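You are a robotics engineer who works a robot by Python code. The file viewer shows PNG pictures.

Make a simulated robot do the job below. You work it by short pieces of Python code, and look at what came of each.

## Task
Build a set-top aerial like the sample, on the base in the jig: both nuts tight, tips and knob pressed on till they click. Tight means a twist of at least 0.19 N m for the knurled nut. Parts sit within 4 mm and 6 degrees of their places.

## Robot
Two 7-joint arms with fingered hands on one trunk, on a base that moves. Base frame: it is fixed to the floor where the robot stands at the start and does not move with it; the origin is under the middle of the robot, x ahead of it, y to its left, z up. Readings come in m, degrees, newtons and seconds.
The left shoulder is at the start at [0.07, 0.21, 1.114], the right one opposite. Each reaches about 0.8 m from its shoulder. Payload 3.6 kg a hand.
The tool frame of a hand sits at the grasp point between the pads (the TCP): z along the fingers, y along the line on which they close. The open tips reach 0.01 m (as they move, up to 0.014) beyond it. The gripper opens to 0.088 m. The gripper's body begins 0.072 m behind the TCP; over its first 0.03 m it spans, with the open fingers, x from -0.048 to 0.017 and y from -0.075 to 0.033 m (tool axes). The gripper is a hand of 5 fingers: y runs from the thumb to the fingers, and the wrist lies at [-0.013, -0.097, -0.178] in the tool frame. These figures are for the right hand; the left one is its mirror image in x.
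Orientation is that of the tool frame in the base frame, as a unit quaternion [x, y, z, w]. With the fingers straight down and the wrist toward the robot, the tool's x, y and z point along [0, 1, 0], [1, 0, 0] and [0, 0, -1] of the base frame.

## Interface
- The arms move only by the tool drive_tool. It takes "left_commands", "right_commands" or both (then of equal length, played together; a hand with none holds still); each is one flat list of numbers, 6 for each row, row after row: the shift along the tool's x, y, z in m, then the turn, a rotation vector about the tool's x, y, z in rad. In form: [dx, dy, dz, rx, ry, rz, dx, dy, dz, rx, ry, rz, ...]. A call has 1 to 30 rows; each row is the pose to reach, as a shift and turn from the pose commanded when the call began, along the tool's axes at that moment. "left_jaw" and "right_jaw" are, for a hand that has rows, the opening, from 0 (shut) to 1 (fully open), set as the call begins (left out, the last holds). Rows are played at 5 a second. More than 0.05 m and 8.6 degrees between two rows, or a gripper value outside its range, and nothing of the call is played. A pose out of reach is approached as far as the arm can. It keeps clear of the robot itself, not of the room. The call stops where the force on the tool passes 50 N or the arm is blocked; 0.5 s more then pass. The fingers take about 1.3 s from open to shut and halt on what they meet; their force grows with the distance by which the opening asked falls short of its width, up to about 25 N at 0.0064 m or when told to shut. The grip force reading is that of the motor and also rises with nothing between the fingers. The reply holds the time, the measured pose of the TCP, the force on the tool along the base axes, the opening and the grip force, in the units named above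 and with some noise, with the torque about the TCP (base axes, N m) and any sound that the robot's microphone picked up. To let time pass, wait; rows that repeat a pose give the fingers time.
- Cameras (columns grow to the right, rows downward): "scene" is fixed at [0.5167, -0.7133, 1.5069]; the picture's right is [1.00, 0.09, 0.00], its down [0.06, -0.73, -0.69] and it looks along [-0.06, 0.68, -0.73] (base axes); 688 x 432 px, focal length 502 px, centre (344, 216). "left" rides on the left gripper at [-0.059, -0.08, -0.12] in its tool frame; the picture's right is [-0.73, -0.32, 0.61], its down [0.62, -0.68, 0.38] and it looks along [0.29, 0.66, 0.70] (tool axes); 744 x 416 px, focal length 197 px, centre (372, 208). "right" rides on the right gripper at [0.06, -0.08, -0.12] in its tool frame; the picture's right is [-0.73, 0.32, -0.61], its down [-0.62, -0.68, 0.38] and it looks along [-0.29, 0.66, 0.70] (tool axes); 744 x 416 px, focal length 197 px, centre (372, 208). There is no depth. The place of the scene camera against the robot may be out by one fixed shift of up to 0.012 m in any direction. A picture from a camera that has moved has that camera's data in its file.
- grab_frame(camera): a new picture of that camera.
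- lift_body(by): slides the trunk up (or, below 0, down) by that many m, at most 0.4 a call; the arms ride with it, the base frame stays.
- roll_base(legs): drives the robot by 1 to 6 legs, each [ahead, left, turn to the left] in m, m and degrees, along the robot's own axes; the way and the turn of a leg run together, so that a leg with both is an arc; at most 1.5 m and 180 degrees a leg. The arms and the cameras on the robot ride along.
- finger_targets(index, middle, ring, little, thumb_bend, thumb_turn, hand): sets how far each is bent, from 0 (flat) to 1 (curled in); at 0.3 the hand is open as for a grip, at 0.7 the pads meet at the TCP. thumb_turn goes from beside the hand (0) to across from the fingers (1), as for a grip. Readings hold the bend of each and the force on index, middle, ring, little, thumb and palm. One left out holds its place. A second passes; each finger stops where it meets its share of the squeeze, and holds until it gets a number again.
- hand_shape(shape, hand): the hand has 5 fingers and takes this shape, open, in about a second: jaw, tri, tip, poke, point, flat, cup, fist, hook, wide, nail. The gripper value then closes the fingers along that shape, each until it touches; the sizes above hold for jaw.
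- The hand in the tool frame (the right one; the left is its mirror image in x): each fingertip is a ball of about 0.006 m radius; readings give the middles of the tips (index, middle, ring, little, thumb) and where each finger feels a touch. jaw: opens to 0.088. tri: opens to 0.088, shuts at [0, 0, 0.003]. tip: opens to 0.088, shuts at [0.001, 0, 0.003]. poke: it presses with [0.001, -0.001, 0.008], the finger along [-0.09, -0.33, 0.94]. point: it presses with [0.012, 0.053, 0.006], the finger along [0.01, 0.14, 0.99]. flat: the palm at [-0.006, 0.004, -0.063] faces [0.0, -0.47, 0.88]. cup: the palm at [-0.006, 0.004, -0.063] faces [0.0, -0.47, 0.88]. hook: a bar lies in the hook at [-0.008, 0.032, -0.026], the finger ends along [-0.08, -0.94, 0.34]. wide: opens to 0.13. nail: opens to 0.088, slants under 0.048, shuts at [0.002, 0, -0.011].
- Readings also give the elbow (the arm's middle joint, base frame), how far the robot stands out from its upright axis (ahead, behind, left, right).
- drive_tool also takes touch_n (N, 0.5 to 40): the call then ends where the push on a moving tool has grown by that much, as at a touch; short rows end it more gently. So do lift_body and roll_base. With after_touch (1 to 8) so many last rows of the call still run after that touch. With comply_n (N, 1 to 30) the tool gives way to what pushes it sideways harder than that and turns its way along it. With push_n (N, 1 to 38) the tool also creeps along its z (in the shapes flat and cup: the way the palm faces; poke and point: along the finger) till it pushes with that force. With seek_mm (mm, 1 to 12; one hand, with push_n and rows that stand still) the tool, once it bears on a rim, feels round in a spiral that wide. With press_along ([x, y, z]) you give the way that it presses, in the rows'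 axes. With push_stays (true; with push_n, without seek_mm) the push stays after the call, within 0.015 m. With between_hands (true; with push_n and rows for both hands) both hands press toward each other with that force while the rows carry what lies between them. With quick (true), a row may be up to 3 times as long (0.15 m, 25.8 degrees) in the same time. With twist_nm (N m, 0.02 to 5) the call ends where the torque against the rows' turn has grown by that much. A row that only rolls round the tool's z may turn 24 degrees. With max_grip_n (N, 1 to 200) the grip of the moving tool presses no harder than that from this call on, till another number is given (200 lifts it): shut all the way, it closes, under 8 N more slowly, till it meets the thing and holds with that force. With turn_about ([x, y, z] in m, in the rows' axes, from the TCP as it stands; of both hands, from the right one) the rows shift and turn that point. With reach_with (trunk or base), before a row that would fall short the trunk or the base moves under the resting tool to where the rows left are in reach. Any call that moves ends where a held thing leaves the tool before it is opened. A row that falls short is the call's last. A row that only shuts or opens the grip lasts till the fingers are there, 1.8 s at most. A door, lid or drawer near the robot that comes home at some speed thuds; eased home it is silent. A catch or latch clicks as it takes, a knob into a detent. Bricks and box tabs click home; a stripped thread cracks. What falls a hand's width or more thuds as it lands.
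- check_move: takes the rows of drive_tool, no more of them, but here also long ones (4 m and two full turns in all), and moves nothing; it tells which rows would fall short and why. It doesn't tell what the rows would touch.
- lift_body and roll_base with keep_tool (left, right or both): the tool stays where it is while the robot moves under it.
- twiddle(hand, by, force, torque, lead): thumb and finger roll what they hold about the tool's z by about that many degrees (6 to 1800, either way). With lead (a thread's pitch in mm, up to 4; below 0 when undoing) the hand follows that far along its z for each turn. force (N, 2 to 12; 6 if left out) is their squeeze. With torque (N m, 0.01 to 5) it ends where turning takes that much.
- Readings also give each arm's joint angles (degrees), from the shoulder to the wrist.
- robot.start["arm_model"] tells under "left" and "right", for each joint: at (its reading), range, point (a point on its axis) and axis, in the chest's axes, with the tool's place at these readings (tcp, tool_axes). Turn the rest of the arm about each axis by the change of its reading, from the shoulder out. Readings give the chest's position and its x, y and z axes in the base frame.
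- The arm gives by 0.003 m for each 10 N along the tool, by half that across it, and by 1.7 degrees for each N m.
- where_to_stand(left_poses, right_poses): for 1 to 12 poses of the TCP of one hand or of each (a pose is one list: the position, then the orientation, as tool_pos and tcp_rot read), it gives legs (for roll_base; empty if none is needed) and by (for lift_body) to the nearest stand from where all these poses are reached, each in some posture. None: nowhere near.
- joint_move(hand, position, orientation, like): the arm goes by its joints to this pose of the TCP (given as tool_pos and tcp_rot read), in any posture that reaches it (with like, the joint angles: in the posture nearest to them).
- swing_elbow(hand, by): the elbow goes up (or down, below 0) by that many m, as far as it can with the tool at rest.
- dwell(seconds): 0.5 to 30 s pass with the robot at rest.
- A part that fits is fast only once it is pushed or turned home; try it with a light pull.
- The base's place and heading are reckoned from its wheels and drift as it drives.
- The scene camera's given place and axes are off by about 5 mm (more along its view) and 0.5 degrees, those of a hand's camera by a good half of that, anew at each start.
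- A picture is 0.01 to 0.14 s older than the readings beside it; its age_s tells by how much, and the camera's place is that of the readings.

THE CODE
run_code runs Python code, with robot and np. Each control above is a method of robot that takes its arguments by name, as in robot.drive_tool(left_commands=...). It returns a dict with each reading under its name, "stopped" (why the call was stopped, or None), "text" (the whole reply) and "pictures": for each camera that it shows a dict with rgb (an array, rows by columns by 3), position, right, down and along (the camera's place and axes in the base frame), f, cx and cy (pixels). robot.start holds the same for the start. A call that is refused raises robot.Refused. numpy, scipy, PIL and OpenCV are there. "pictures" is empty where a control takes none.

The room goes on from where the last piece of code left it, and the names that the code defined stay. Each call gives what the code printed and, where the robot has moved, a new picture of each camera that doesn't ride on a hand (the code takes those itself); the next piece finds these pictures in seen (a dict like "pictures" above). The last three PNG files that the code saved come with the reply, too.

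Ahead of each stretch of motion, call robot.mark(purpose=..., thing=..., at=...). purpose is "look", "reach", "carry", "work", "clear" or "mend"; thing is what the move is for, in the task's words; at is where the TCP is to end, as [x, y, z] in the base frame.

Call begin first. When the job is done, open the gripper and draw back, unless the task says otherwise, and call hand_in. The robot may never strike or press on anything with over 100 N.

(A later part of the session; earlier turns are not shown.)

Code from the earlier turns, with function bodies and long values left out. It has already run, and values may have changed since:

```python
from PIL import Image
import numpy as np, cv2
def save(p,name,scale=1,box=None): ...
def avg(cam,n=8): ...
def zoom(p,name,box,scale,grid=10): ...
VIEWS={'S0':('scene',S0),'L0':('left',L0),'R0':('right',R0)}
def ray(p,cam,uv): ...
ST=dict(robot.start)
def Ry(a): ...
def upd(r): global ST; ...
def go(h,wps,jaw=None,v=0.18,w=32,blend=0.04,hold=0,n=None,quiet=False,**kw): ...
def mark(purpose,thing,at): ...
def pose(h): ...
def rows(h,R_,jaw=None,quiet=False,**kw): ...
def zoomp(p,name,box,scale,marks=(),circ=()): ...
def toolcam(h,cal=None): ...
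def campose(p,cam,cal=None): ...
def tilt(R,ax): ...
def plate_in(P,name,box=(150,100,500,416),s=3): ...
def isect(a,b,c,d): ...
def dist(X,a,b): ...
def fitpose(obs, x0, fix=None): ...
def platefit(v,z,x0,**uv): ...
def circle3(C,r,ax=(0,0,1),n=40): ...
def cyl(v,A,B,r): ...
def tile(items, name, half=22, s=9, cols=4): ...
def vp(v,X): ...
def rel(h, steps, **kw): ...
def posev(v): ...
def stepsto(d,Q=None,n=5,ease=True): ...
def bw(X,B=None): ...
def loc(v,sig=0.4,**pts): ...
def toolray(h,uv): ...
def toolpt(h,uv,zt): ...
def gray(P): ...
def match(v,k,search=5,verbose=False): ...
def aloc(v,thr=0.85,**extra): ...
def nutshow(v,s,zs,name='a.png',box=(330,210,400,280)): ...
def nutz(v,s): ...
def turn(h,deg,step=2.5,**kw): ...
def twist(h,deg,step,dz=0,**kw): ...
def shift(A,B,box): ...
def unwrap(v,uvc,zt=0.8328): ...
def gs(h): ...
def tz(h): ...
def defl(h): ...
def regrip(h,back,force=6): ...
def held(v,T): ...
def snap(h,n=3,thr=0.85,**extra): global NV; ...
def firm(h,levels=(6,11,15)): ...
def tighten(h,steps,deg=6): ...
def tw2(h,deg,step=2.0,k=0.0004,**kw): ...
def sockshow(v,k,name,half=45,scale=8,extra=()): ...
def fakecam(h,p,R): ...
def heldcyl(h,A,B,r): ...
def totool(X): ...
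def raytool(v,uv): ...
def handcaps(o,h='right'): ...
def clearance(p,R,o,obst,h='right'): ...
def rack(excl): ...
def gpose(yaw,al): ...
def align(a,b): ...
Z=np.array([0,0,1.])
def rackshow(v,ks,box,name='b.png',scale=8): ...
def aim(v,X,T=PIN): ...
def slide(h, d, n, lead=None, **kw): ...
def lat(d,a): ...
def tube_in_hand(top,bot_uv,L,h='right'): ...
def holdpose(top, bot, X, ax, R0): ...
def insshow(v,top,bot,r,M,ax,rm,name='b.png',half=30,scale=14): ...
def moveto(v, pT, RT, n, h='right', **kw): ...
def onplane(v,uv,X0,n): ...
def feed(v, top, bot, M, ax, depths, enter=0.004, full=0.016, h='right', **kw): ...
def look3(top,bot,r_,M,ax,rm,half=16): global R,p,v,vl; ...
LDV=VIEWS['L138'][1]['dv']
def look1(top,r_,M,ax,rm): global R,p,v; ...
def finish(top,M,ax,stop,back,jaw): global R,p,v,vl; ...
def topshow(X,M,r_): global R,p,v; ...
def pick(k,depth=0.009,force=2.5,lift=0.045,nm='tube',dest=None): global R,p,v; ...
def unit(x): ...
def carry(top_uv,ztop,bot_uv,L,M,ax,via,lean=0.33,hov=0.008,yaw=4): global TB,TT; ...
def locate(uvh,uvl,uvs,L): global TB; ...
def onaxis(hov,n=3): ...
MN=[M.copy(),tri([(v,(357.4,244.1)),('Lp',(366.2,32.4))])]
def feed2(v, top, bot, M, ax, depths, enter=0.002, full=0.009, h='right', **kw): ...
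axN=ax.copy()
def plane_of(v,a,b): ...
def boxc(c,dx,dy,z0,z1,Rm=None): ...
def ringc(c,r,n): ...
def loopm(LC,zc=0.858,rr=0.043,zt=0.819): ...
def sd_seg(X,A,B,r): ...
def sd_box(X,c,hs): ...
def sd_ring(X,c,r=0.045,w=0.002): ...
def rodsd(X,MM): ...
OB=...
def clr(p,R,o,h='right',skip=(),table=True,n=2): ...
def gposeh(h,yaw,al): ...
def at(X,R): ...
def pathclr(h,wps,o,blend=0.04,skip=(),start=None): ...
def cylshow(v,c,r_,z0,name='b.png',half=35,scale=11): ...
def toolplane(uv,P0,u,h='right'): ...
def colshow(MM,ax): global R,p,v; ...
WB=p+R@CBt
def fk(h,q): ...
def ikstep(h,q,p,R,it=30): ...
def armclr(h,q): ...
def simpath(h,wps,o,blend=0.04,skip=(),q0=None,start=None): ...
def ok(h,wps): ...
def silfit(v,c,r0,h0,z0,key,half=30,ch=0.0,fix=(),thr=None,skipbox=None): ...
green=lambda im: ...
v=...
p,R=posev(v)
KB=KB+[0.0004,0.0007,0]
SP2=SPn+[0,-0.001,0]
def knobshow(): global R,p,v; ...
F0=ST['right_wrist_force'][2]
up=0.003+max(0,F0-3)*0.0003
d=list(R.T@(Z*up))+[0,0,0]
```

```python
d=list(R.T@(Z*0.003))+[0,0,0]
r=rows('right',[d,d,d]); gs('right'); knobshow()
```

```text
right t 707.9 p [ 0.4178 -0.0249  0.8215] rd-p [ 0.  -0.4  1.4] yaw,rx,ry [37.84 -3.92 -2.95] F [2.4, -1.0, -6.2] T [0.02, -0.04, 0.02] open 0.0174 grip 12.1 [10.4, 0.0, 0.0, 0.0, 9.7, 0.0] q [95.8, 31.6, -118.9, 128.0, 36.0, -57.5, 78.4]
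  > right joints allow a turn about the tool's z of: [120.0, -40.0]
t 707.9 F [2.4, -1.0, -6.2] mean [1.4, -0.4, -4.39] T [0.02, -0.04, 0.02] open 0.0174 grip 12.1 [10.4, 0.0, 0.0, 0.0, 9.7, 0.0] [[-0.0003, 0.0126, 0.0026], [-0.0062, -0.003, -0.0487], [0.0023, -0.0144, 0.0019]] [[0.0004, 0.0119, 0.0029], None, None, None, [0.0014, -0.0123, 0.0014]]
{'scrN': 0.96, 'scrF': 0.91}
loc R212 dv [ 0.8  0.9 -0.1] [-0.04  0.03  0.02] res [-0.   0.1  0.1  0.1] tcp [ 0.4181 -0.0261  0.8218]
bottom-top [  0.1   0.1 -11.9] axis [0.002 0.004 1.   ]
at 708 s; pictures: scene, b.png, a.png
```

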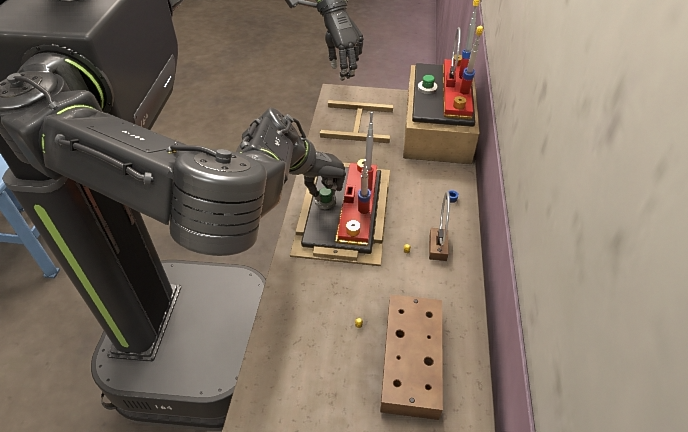

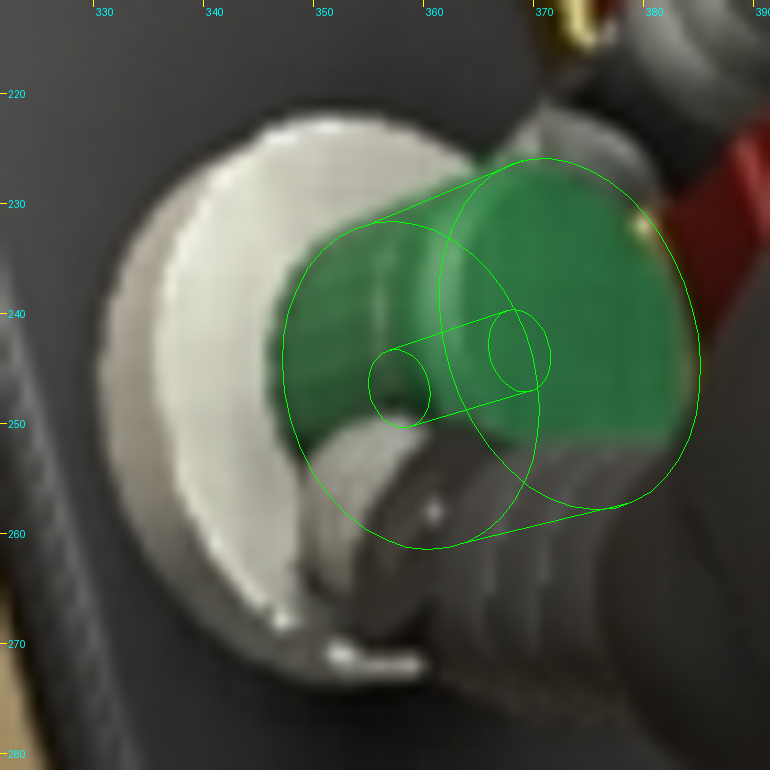

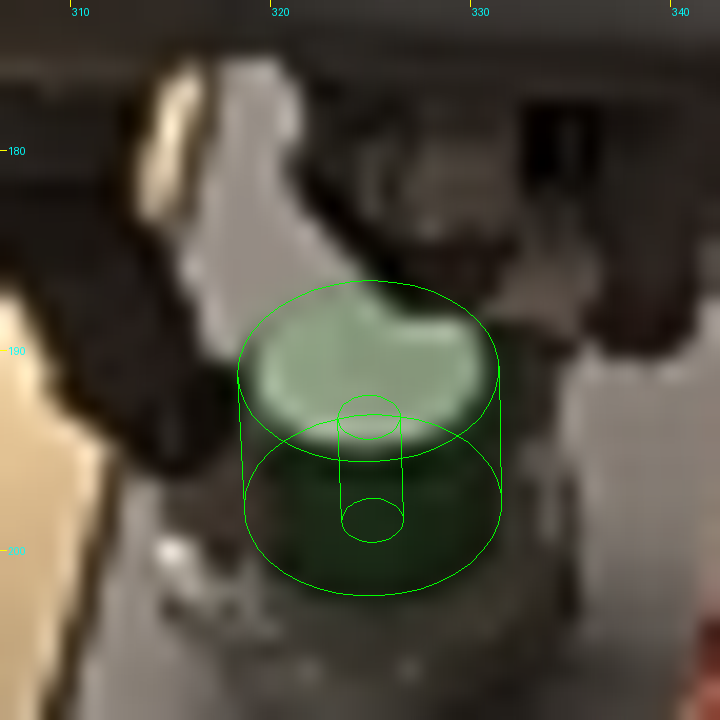

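```python
OB['knob']=lambda X:np.maximum(np.hypot(X[:,0]-SP2[0],X[:,1]-SP2[1])-0.0125,X[:,2]-0.827)
TA=np.array([0.502,-0.281,0.796]); TB=np.array([0.580,-0.118,0.796])
tile([('S',vp('S',T_),cyl('S',T_,[T_[0],T_[1],0.78],0.0055)) for T_ in (TA,TB)],'a.png',half=14,s=18)
p,R=pose('right'); RA=gpose(20,0); hv=at((TA[0],TA[1],0.822),RA); pr=p+[0,0,0.03]
W=[(p+[-0.002,-0.01,0.05],R),((0.43,-0.17,0.88),gpose(30,3)),((0.495,-0.27,0.86),RA),(hv,RA)]
q=simpath('right',W,0.03,skip=('knob',)); 
RN=align(Z,axN)@RA; 
print(ok('right',W+[(at((TA[0],TA[1],0.79),RA),RA),((0.5,-0.25,0.95),RA),(at(MN[4]+0.012*axN,RN),RN)]))
simpath('right',[((0.5,-0.25,0.95),RA),(at(MN[4]+0.04*axN,RN),RN),(at(MN[4]+0.003*axN,RN),RN)],0.011,q0=q,start=(hv,RA))
```

```text
[(11.0, 'slot', 'ring', 0), (13.0, 'slot', 'mid', 10), (14.0, 'brk', 'idx', 0), (16.0, 'slot', 'idx', 30), (17.0, 'rack', 'idx', 800), (26.0, 'rodN', 'palm', 260)]
q [ 107.   68. -131.  113.   59.  -32.   42.] elbow [ 0.205 -0.484  1.132]
every row is in reach
[(1.0, 'rodN', 'th', 590), (24.0, 'rack', 'idx', 0), (30.0, 'rodN', 'idx', 390), (60.0, 'table', '', 0), (109, 'rodN', 'w2', 600), (110.0, 'rodF', 'idx', 600)]
q [ 119.   50. -118.  123.   69.  -43.   68.] elbow [ 0.267 -0.427  1.202]
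at 708 s; pictures: scene, a.png
```

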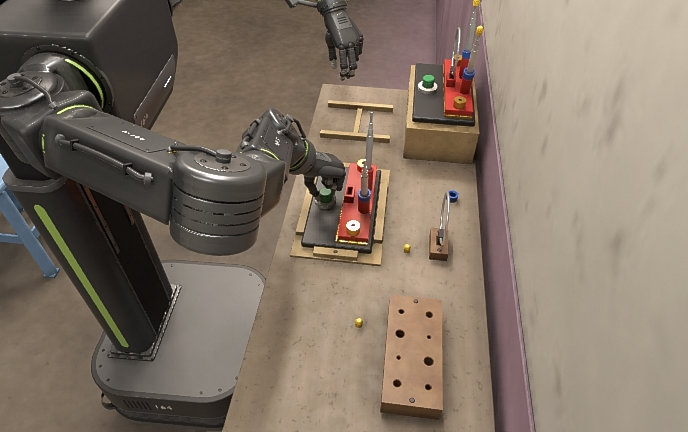

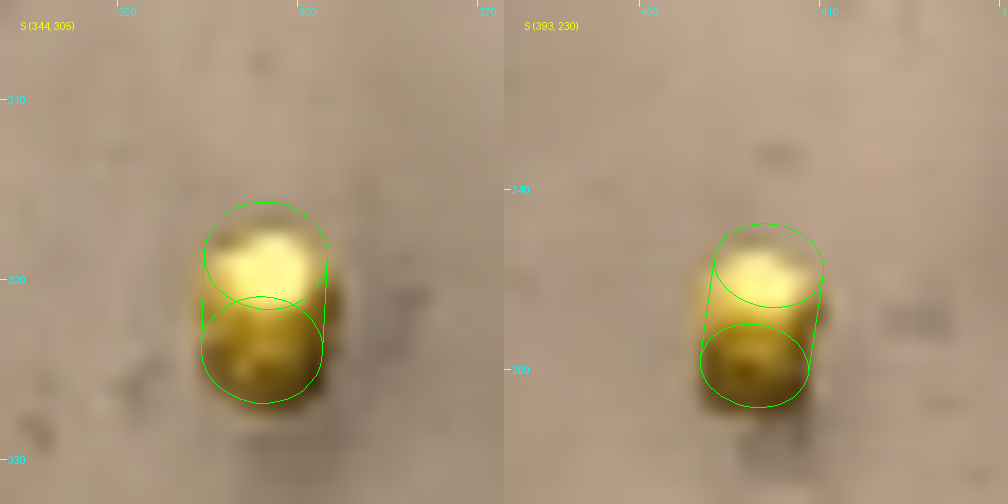

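```python
mark('clear','green knob',pr)
dz=R.T@Z
r=rows('right',[[0]*6]*2+[list(dz*z_)+[0,0,0] for z_ in (0.005,0.016,0.03)],jaw=0.033/0.088,max_grip_n=3)
mark('reach','yellow tip',hv)
p,R=pose('right'); W[0]=(p+[-0.004,-0.03,0.025],R)
r=go('right',W,jaw=0.024/0.088)
v=snap('right',5); save(VIEWS[v][1],'a.png',2); cylshow(v,TA,0.006,0.78,half=22,scale=16); gs('right')
```

```text
right t 711.1 p [ 0.4175 -0.0256  0.8532] rd-p [-0.2  0.9  1.3] yaw,rx,ry [37.9  -3.79 -2.96] F [0.3, -0.7, -0.3] T [-0.03, 0.0, -0.01] open 0.0335 grip 0.0 [0.1, 0.0, 0.0, 0.0, 0.0, 0.1] q [99.9, 32.9, -116.6, 130.2, 42.0, -58.3, 76.3]
  > right joints allow a turn about the tool's z of: [130.0, -30.0]
right t 714.7 p [ 0.5019 -0.28    0.8251] rd-p [1.3 0.1 0.1] yaw,rx,ry [20.01  0.06  0.06] F [0.3, 0.2, 0.6] T [0.01, 0.0, 0.01] open 0.026 grip 0.1 [0.1, 0.0, 0.0, 0.0, 0.0, 0.1] q [102.4, 69.5, -124.6, 113.4, 59.7, -35.1, 40.1]
  > right joints allow a turn about the tool's z of: [130.0, -10.0]
{'scrN': 0.95, 'lscr': 0.96, 'lscr2': 0.96, 'rs1': 0.98}
loc R213 dv [0.6 0.9 0.7] [-0.06  0.04  0.  ] res [-0.   0.1  0.3  0.1 -0.1  0.1 -0.1 -0.1] tcp [ 0.5023 -0.2813  0.8246]
box (326, 230, 370, 274) 16
t 714.7 F [0.3, 0.2, 0.6] mean [1.4, -0.4, -4.39] T [0.01, 0.0, 0.01] open 0.026 grip 0.1 [0.1, 0.0, 0.0, 0.0, 0.0, 0.1] [[0.0003, 0.0178, 0.0027], [-0.0071, -0.0026, -0.04], [0.0, -0.0172, 0.0016]] [[0.0004, 0.0119, 0.0029], None, None, None, [0.0014, -0.0123, 0.0014]]
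at 715 s; pictures: scene, a.png, b.png
```

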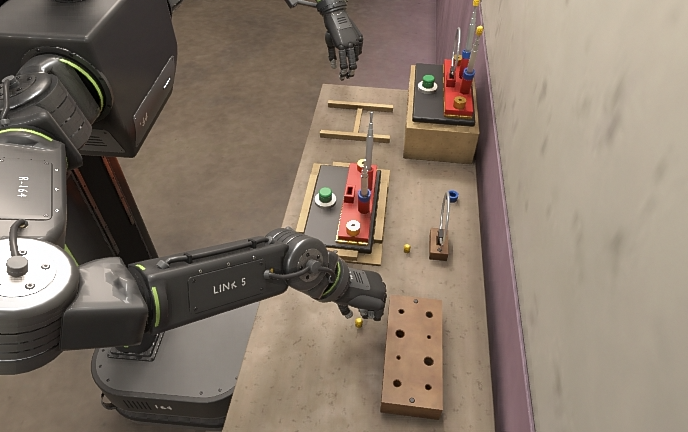

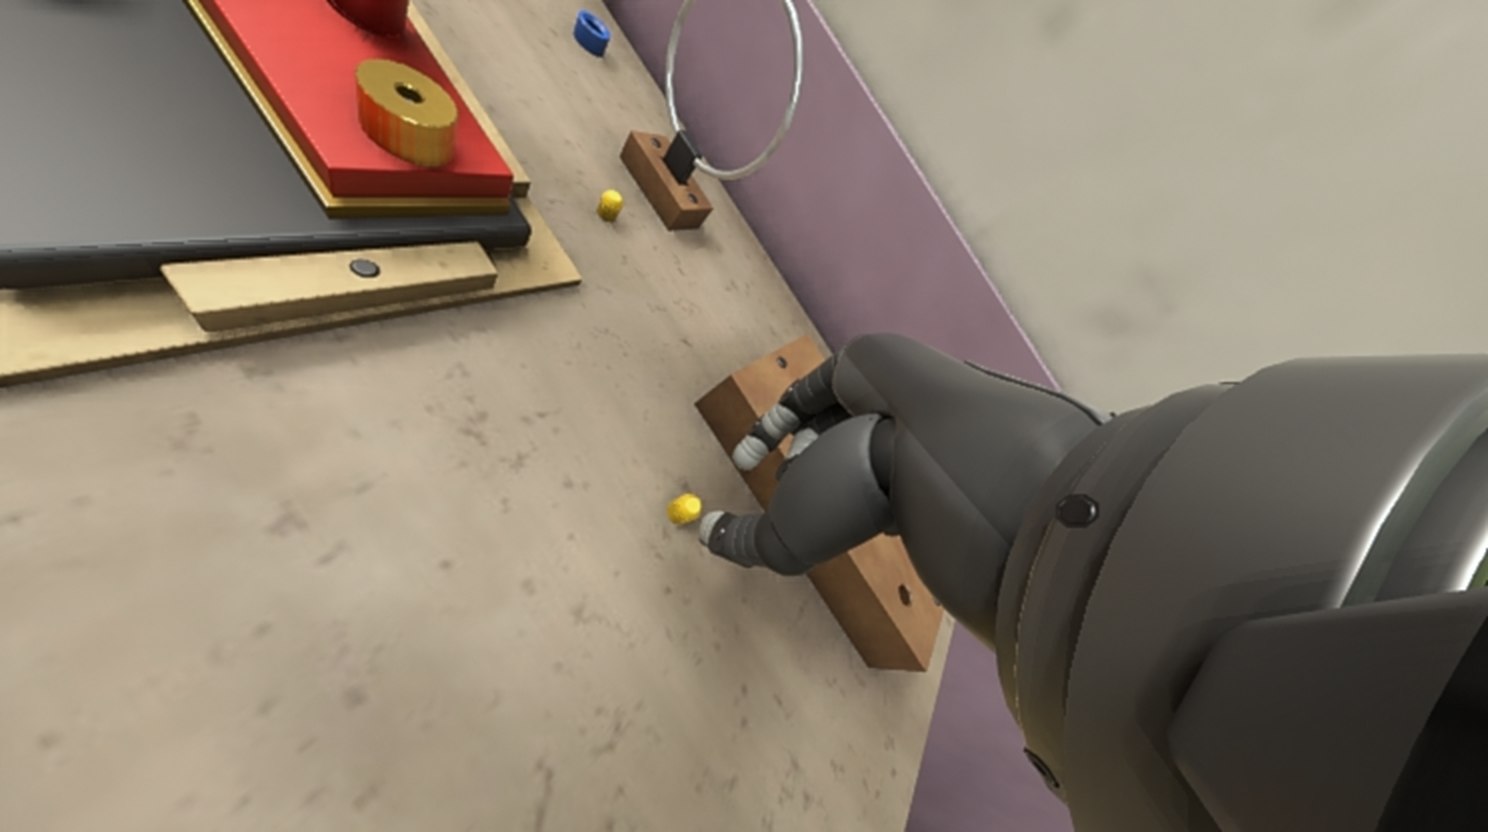

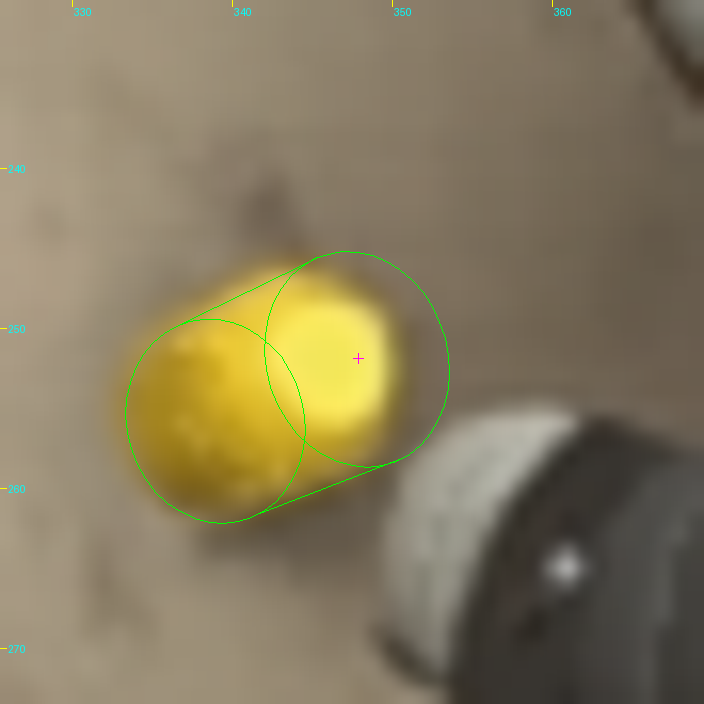

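```python
yellow=lambda im:(im[...,0]+im[...,1]-2*im[...,2])/(im.sum(-1)+20)
x=silfit(v,TA,0.0062,0.014,0.78,yellow,half=18,ch=0.002)
Image.open('b.png').save('c.png')
mark('reach','yellow tip',[x[0],x[1],0.79])
r=slide('right',aim(v,[x[0],x[1],0.788]),8,touch_n=3)
v=snap('right',5); TA2=np.array([x[0],x[1],0.78+x[3]]); x2=silfit(v,TA2,x[2],x[3],0.78,yellow,half=22,ch=0.002,fix='rh'); print(aim(v,[x2[0],x2[1],0.7872])); gs('right')
```

```text
[ 0.5024 -0.2807  0.0062  0.0124] rms 0.21
right t 716.7 p [ 0.5006 -0.28    0.7917] rd-p [1.3 0.2 1.1] yaw,rx,ry [20.05 -0.01 -0.  ] F [0.8, 0.7, -0.1] T [-0.02, 0.01, -0.04] open 0.026 grip 0.1 [0.0, 0.0, 0.1, 0.0, 0.0, 0.0] q [96.5, 67.9, -124.1, 111.1, 53.0, -31.6, 44.9]
  > right joints allow a turn about the tool's z of: [140.0, -10.0]
{'scrN': 0.95, 'lscr': 0.97, 'lscr2': 0.96, 'rs1': 0.98}
loc R214 dv [ 0.5 -0.7  0.5] [-0.06  0.01  0.07] res [ 0.  -0.2  0.3  0.3 -0.1  0.1 -0.2 -0. ] tcp [ 0.5014 -0.2799  0.7919]
[ 0.503  -0.2805  0.0062  0.0124] rms 0.6
[-0.0008  0.0002  0.0017]
t 716.7 F [0.8, 0.7, -0.1] mean [1.4, -0.4, -4.39] T [-0.02, 0.01, -0.04] open 0.026 grip 0.1 [0.0, 0.0, 0.1, 0.0, 0.0, 0.0] [[0.0003, 0.0178, 0.0027], [-0.0071, -0.0026, -0.04], [0.0, -0.0172, 0.0016]] [[0.0004, 0.0119, 0.0029], None, None, None, [0.0014, -0.0123, 0.0014]]
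at 717 s; pictures: scene, c.png, b.png
```

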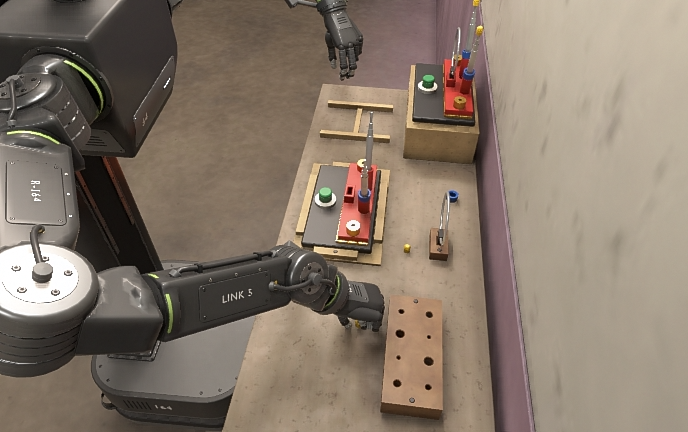

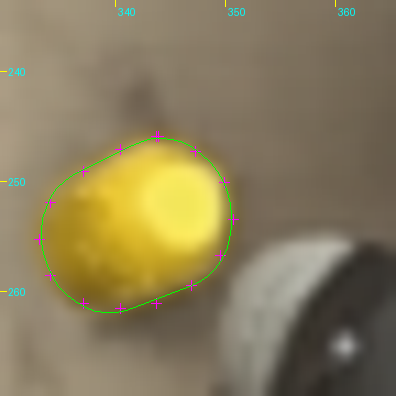

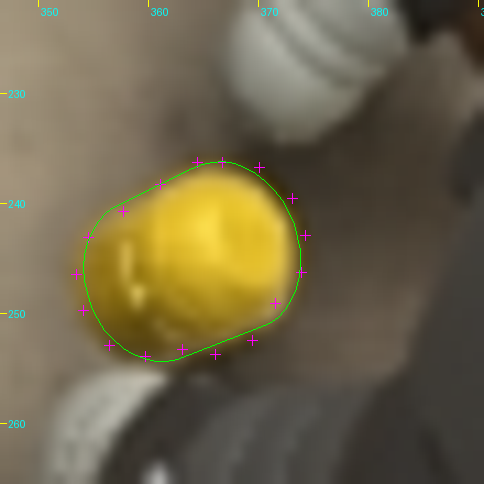

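```python
d=aim(v,[x2[0],x2[1],0.7870])
r=rows('right',[list(d)+[0,0,0]]*4,jaw=0,max_grip_n=2.8); gs('right')
v=snap('right',5); p,R=posev(v)
x3=silfit(v,TA2,0.0062,0.0126,0.78,yellow,half=22,ch=0.002,fix='rh',skipbox=(350,250,378,262))
YB=R.T@(np.array([x3[0],x3[1],0.78])-p); YT=R.T@(np.array([x3[0],x3[1],0.7926])-p); print(YB,YT)
zoomp(VIEWS[v][1],'a.png',(340,215,390,270),14,[],heldcyl('right',YT,YB,0.0062))
```

```text
right t 718.1 p [ 0.5025 -0.2815  0.7885] rd-p [-0.9  0.5  2.4] yaw,rx,ry [20.05 -0.   -0.08] F [1.0, 0.7, 0.2] T [0.0, 0.01, 0.01] open 0.0093 grip 2.7 [2.5, 0.1, 0.1, 0.0, 2.4, 0.0] q [96.2, 67.9, -124.1, 110.9, 52.8, -31.4, 44.9]
  > right joints allow a turn about the tool's z of: [140.0, -10.0]
t 718.1 F [1.0, 0.7, 0.2] mean [0.13, -0.07, 0.19] T [0.0, 0.01, 0.01] open 0.0093 grip 2.7 [2.5, 0.1, 0.1, 0.0, 2.4, 0.0] [[-0.0001, 0.0118, 0.0026], [-0.0072, -0.0028, -0.0411], [-0.0002, -0.0102, 0.0021]] [[0.0006, 0.0068, 0.0021], None, None, None, [-0.0001, -0.0041, 0.0015]]
{'scrN': 0.95, 'lscr': 0.94, 'lscr2': 0.93, 'rs1': 0.98}
loc R215 dv [-0.1 -0.6 -1.5] [-0.07 -0.03  0.07] res [-0.1 -0.3  0.3  0.3 -0.1  0.1  0.   0. ] tcp [ 0.5015 -0.281   0.7897]
[ 0.5047 -0.2796  0.0062  0.0126] rms 1.78
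[0.0003 0.0035 0.0097] [ 0.0003  0.0035 -0.0029]
at 718 s; pictures: scene, b.png, a.png
```

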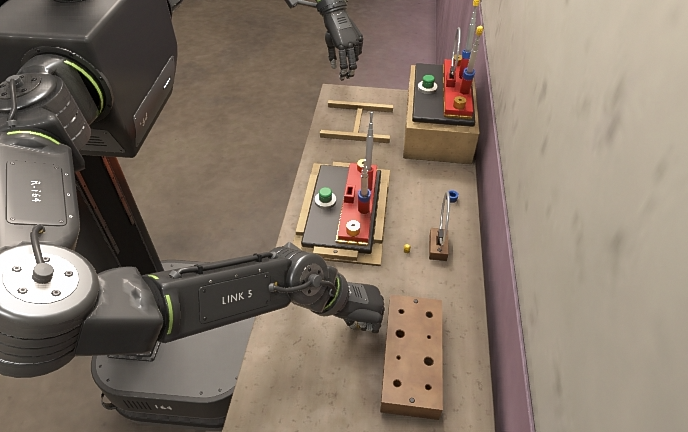

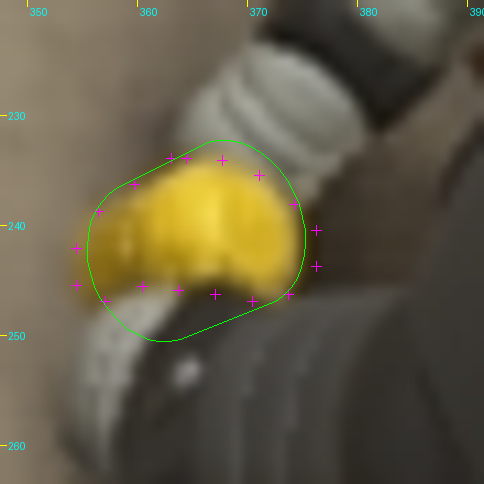

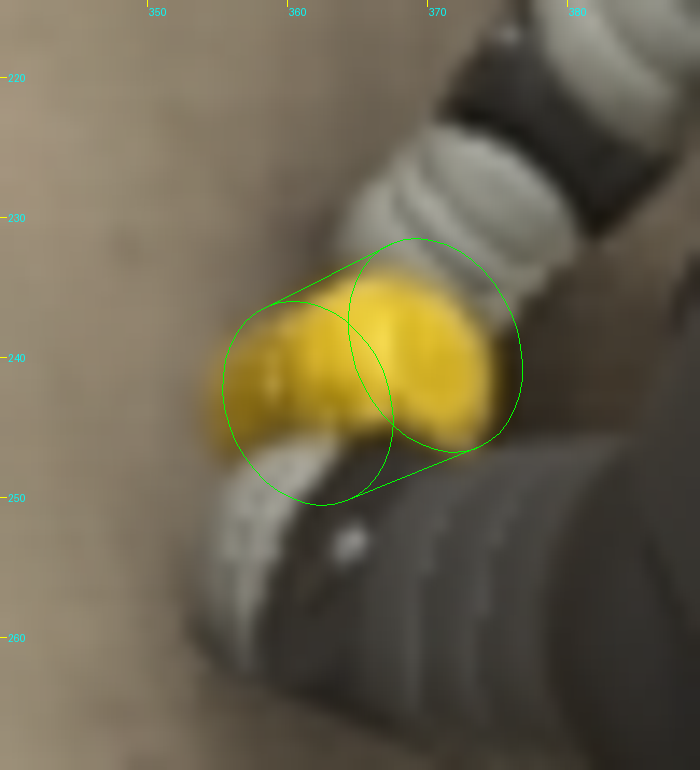

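```python
YB=np.array([0.0003,0.0021,0.0097]); YT=np.array([0.0003,0.0021,-0.003])
p,R=pose('right'); pT,RT=holdpose(YT,YB,MN[4]+0.010*axN,axN,align(Z,axN)@R)
W=[(p+[0,0,0.08],R),(pT+0.035*axN+[0,-0.04,-0.01],RT),(pT+0.018*axN,RT),(pT,RT)]
simpath('right',W,0.011)
mark('carry','yellow tip',pT-0.016*axN)
r=go('right',W,v=0.16,blend=0.05)
v=snap('right',5); save(VIEWS[v][1],'c.png',2); gs('right')
def tipshow(MM,ax,h='right'):
    global p,R,WB
    p,R=posev(v); WB=p+R@YB; print('bottom',np.round(lat(WB-MM[4],ax)*1000,1),round((WB-MM[4])@ax*1000,1),'axis',np.round(R@unit(YT-YB),3))
    rod=lambda vv:cyl(vv,MM[4],MM[3],0.002)+cyl(vv,MM[3],MM[2],0.0034)
    zoomp(VIEWS[v][1],'b.png',(325,220,385,275) if h=='right' else (359,220,419,275),14,[],heldcyl(h,YT,YB,0.006)+rod(v))
    VIEWS['S']=('scene',avg('scene',8)); c=vp('S',MM[4]); zoomp(VIEWS['S'][1],'a.png',(int(c[0]-20),int(c[1]-22),int(c[0]+20),int(c[1]+20)),18,[],cyl('S',p+R@YT,WB,0.006)+rod('S'))
tipshow(MN,axN)
```

```text
[(4.0, 'rack', 'ring', 0), (8.0, 'rack', 'mid', 20), (10.0, 'rodN', 'idx', 790), (18.0, 'rack', 'idx', 60), (24.0, 'table', '', 0), (102, 'rack', 'w2', 0)]
q [ 116.   53. -111.  123.   72.  -48.   64.] elbow [ 0.262 -0.434  1.188]
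right t 721.2 p [ 0.4921 -0.0984  0.991 ] rd-p [ 1.5  0.2 -0.4] yaw,rx,ry [19.79 12.59 -0.41] F [-0.4, -0.6, -0.1] T [0.0, -0.02, -0.02] open 0.0058 grip 2.9 [2.9, 0.0, 0.0, 0.0, 3.0, 0.0] q [114.7, 52.4, -109.4, 123.1, 72.1, -48.9, 64.9]
  > right joints allow a turn about the tool's z of: [120.0, -110.0]
{'scrN': 0.94, 'scrF': 0.92, 'rs1': 0.97}
loc R216 dv [-0.3 -0.3  0. ] [ 0.01 -0.01  0.02] res [-0.2  0.1  0.1 -0.   0.  -0.1] tcp [ 0.4921 -0.0979  0.9909]
t 721.2 F [-0.4, -0.6, -0.1] mean [0.13, -0.07, 0.19] T [0.0, -0.02, -0.02] open 0.0058 grip 2.9 [2.9, 0.0, 0.0, 0.0, 3.0, 0.0] [[0.001, 0.0111, 0.004], [-0.007, -0.0032, -0.044], [0.0014, -0.0087, 0.0038]] [[0.0008, 0.0067, 0.0024], None, None, None, [0.0004, -0.0038, 0.0033]]
bottom [-0.5  1.   0.2] 11.4 axis [-0.007 -0.218  0.976]
at 721 s; pictures: scene, c.png, b.png, a.png
```

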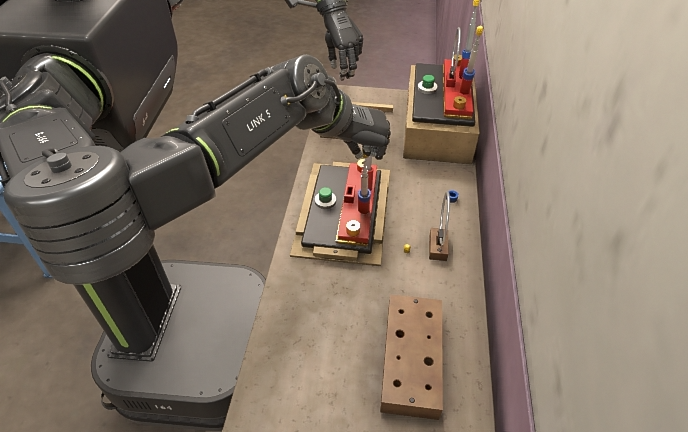

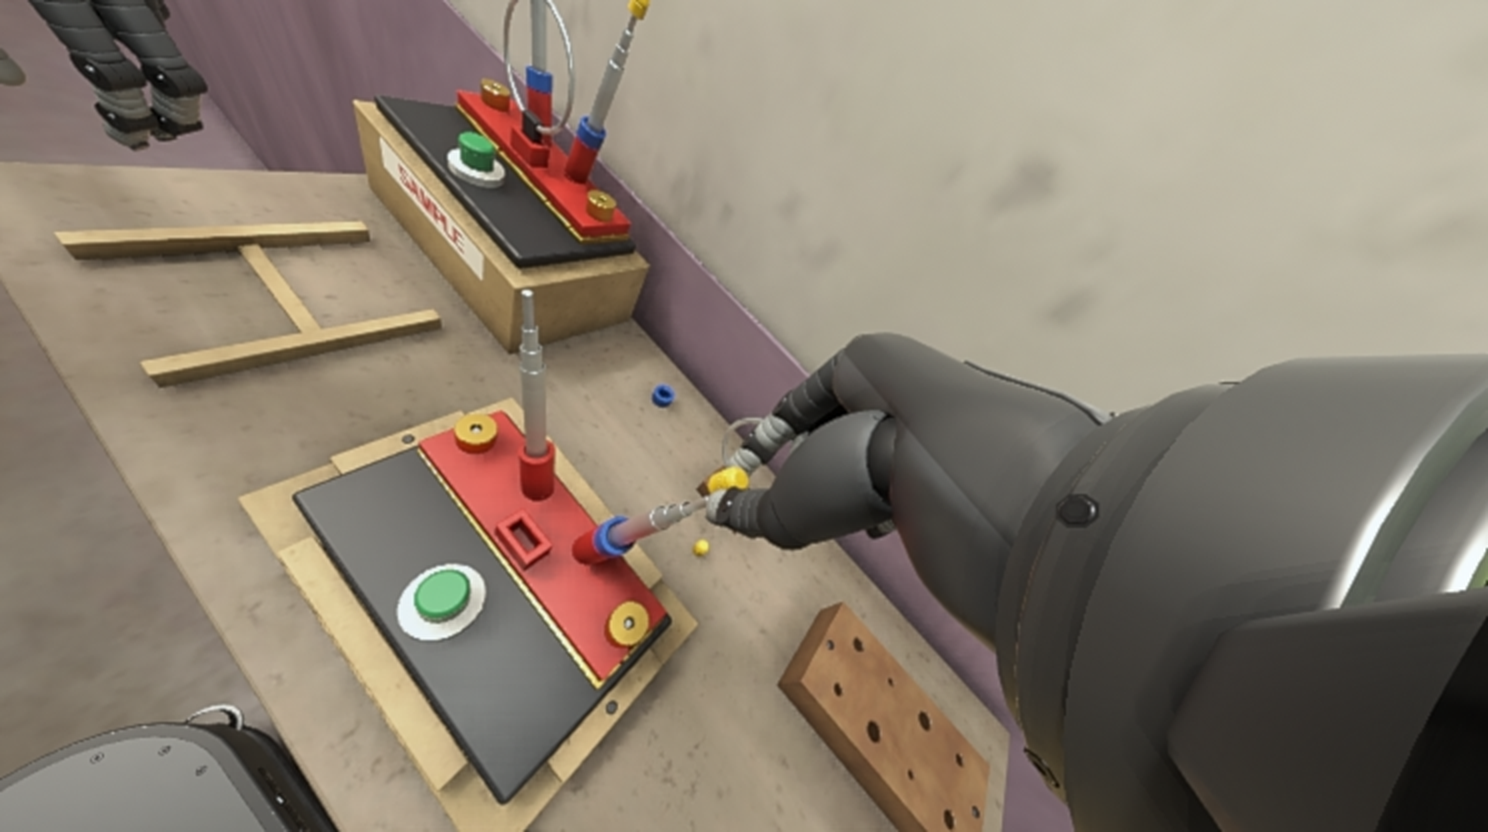

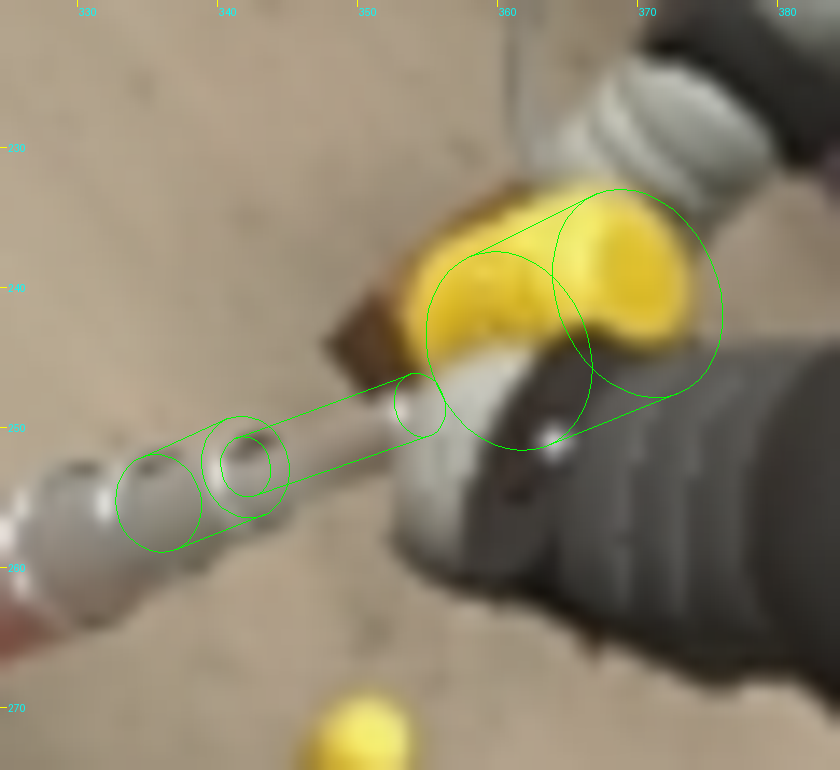

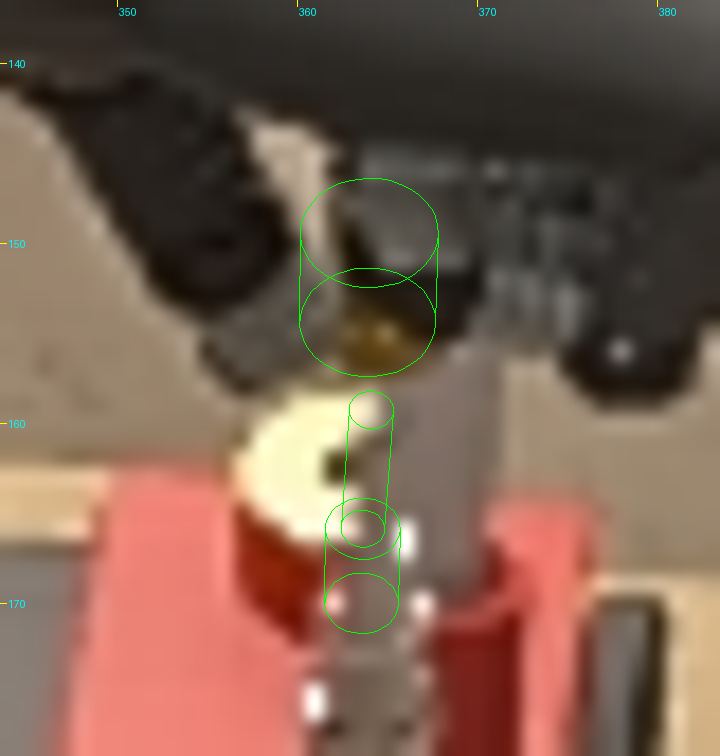

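```python
YB=np.array([0.0003,0.0035,0.0107]); YT=np.array([0.0003,0.0035,-0.002])
v=snap('right',10); p,R=posev(v)
def tipov(vv,T_,B_):
    u=unit(T_-B_); return cyl(vv,B_+0.0105*u,B_,0.006)+[vp(vv,circle3(T_,0.0042,u))]
VIEWS['_t']=('right',toolcam('right'))
zoomp(VIEWS[v][1],'b.png',(325,225,380,268),18,[],tipov('_t',YT,YB))
VIEWS['Lp']=('left',avg('left',10)); VIEWS['Lp'][1]['dv']=LDV; save(VIEWS['Lp'][1],'c.png',2); print(vp('Lp',MN[4]),vp('Lp',MN[3]),vp('Lp',p+R@YB))
VIEWS['S']=('scene',avg('scene',16)); P=dict(VIEWS['S'][1]); P['rgb']=(255*(P['rgb']/255.)**0.6).astype(np.uint8)
zoomp(P,'a.png',(348,142,380,184),20,[vp('S',p+R@YB)],[])
```

```text
{'scrN': 0.94, 'scrF': 0.92, 'rs1': 0.97}
loc R217 dv [-0.3 -0.3  0. ] [ 0.01 -0.01  0.02] res [-0.2  0.1  0.1 -0.   0.  -0.1] tcp [ 0.4921 -0.0979  0.991 ]
[349.6683  -1.7984] [357.7094  13.6641] [344.3572  -9.989 ]
at 721 s; pictures: b.png, c.png, a.png
```

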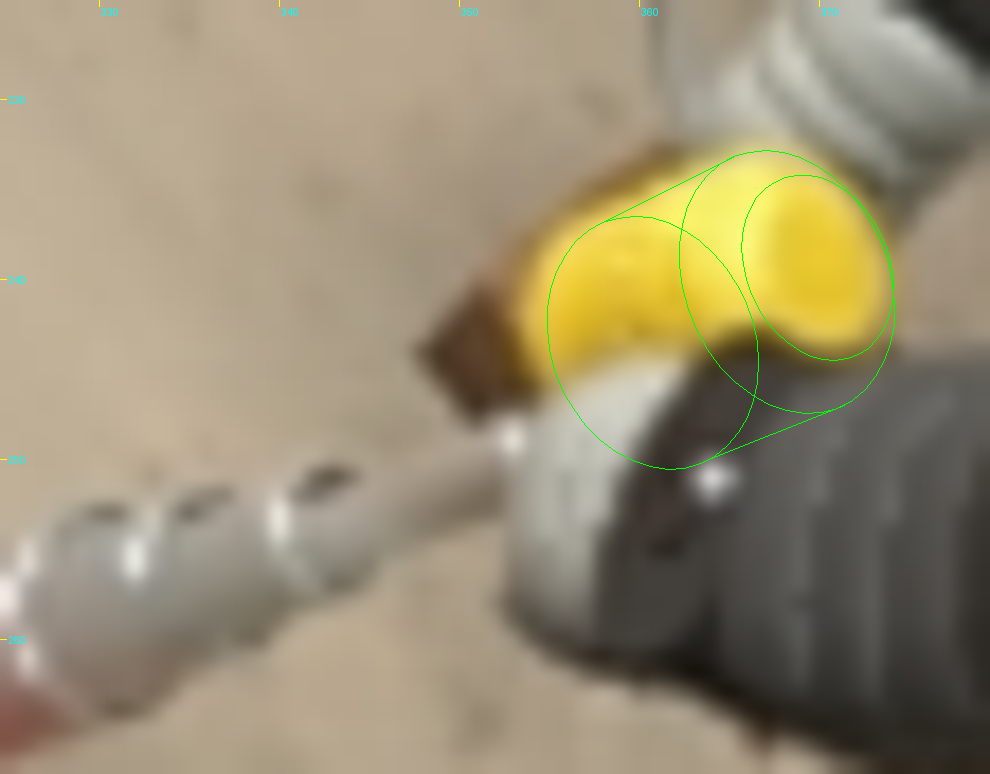

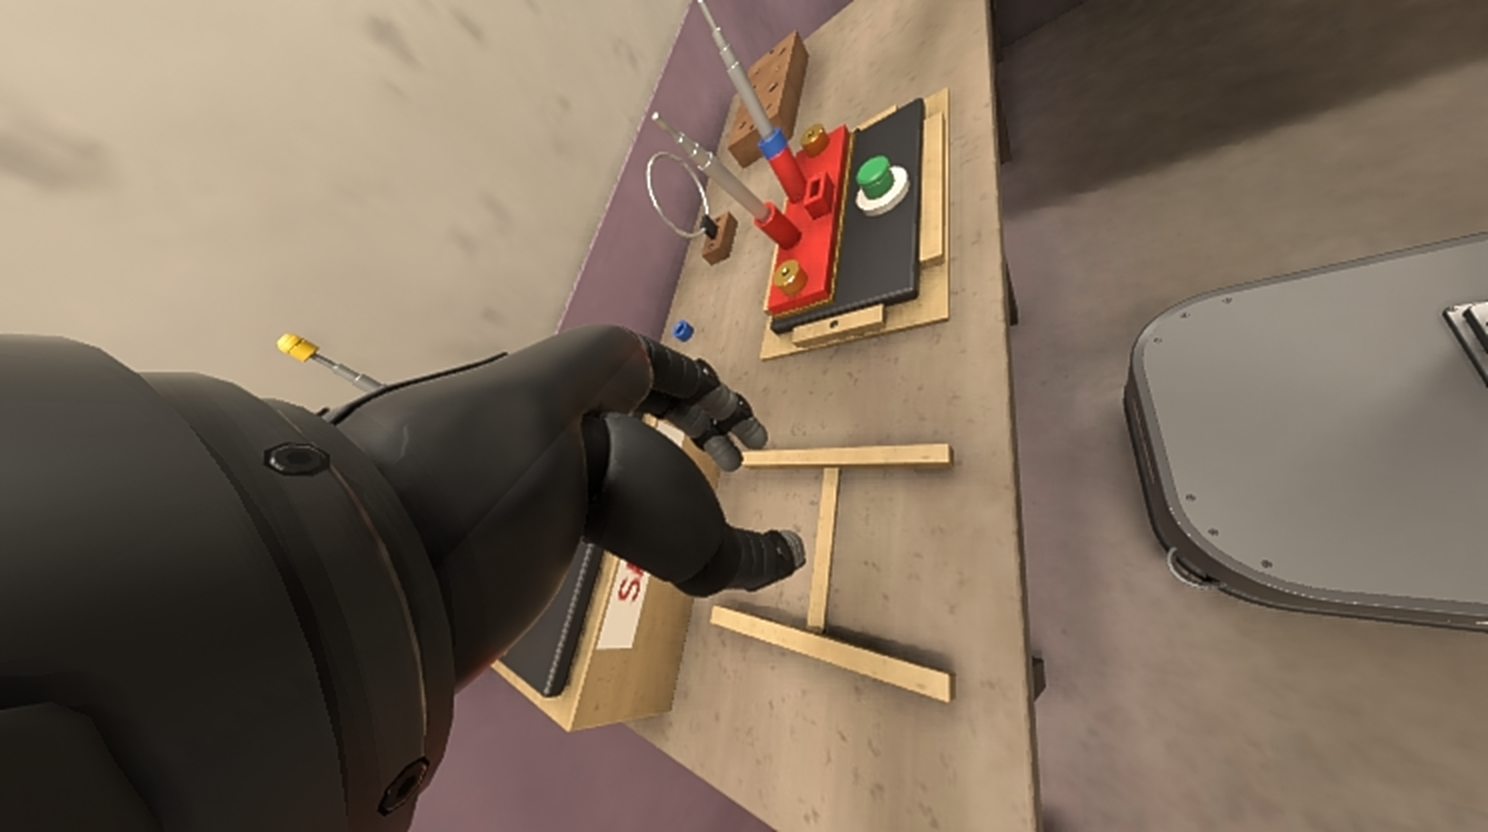

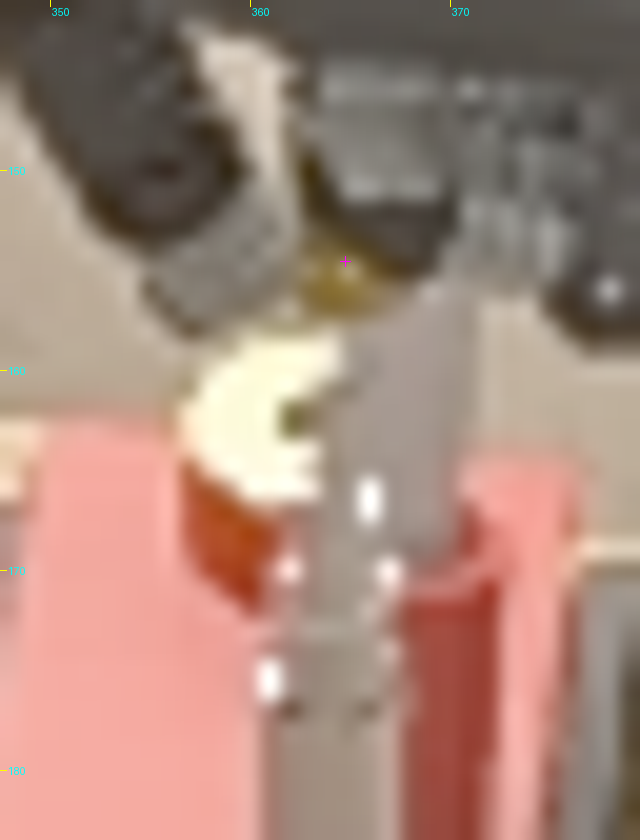

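```python
rod=lambda vv,MM:cyl(vv,MM[4],MM[3],0.002)+cyl(vv,MM[3],MM[2],0.0034)+cyl(vv,MM[2],MM[1],0.0047)
zoomp(VIEWS['Lp'][1],'a.png',(340,0,385,45),18,[],rod('Lp',MN))
zoom(VIEWS['Lp'][1],'b.png',(130,158,195,200),14)
zoomp(VIEWS[v][1],'c.png',(315,238,365,272),20,[],rod(v,MN))
```

```text
at 721 s; pictures: a.png, b.png, c.png
```

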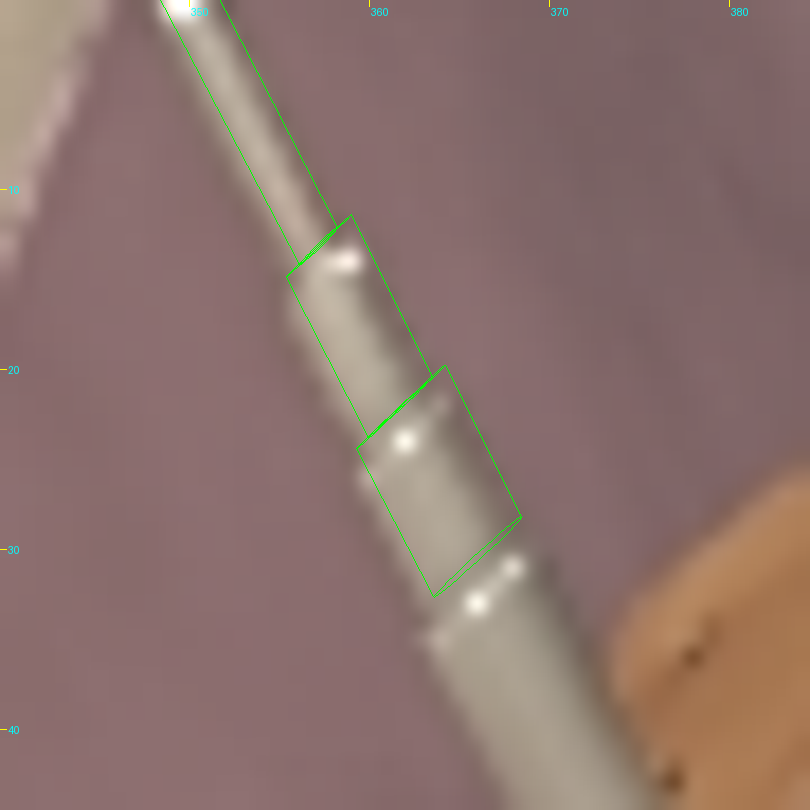

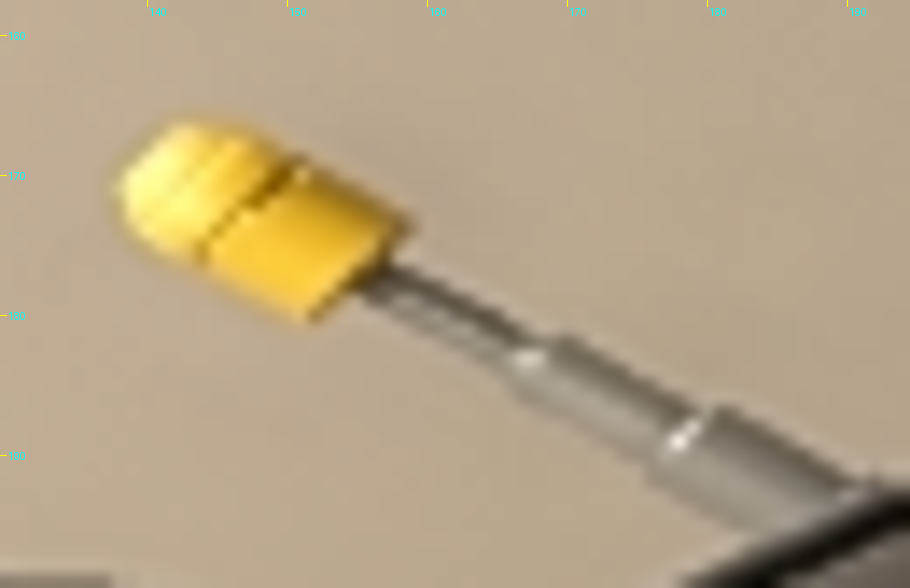

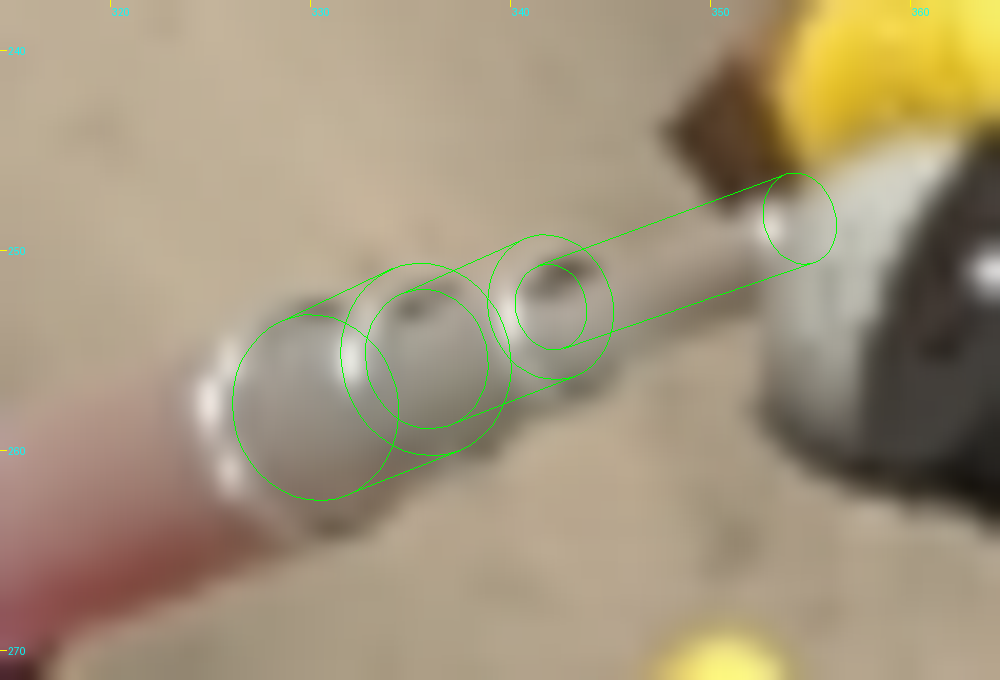

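```python
vl=snap('left',10,thr=0.8)
zoomp(VIEWS[vl][1],'a.png',(340,0,385,45),18,[],rod(vl,MN))
def linefit(obs,X0,ax):
    # obs: (view, uv on the rod's axis); finds the lateral shift of the line through X0
    A=[];b=[]
    for vv,uv in obs:
        cam,P=VIEWS[vv]; o,d=ray(P,cam,uv); n=unit(np.cross(d,ax)); A.append(n); b.append(n@(o-X0))
    A.append(ax); b.append(0); s=np.linalg.lstsq(np.array(A),np.array(b),rcond=None)[0]; print('shift',np.round(s*1000,2),'res',np.round((np.array(A)@s-b)*1000,2)); return X0+s
a_=linefit([(v,(351,251.1)),(vl,(352.0,4.5))],MN[4],axN)
b_=linefit([(v,(351,251.1)),('S',(365.1,161))],MN[4],axN)
```

```text
{'scrF': 0.89, 'lscr': 0.83, 'rs1': 0.85}
loc L218 dv [-0.2 -0.1 -0.3] [ 0.07 -0.01  0.01] res [-0.   0.1 -0.2 -0.   0.1 -0.3] tcp [0.4196 0.2598 0.9198]
shift [ 1.16 -0.68 -0.14] res [ 0. -0. -0.]
shift [ 0.8  -0.58 -0.12] res [-0.  0.  0.]
at 721 s; pictures: a.png
```

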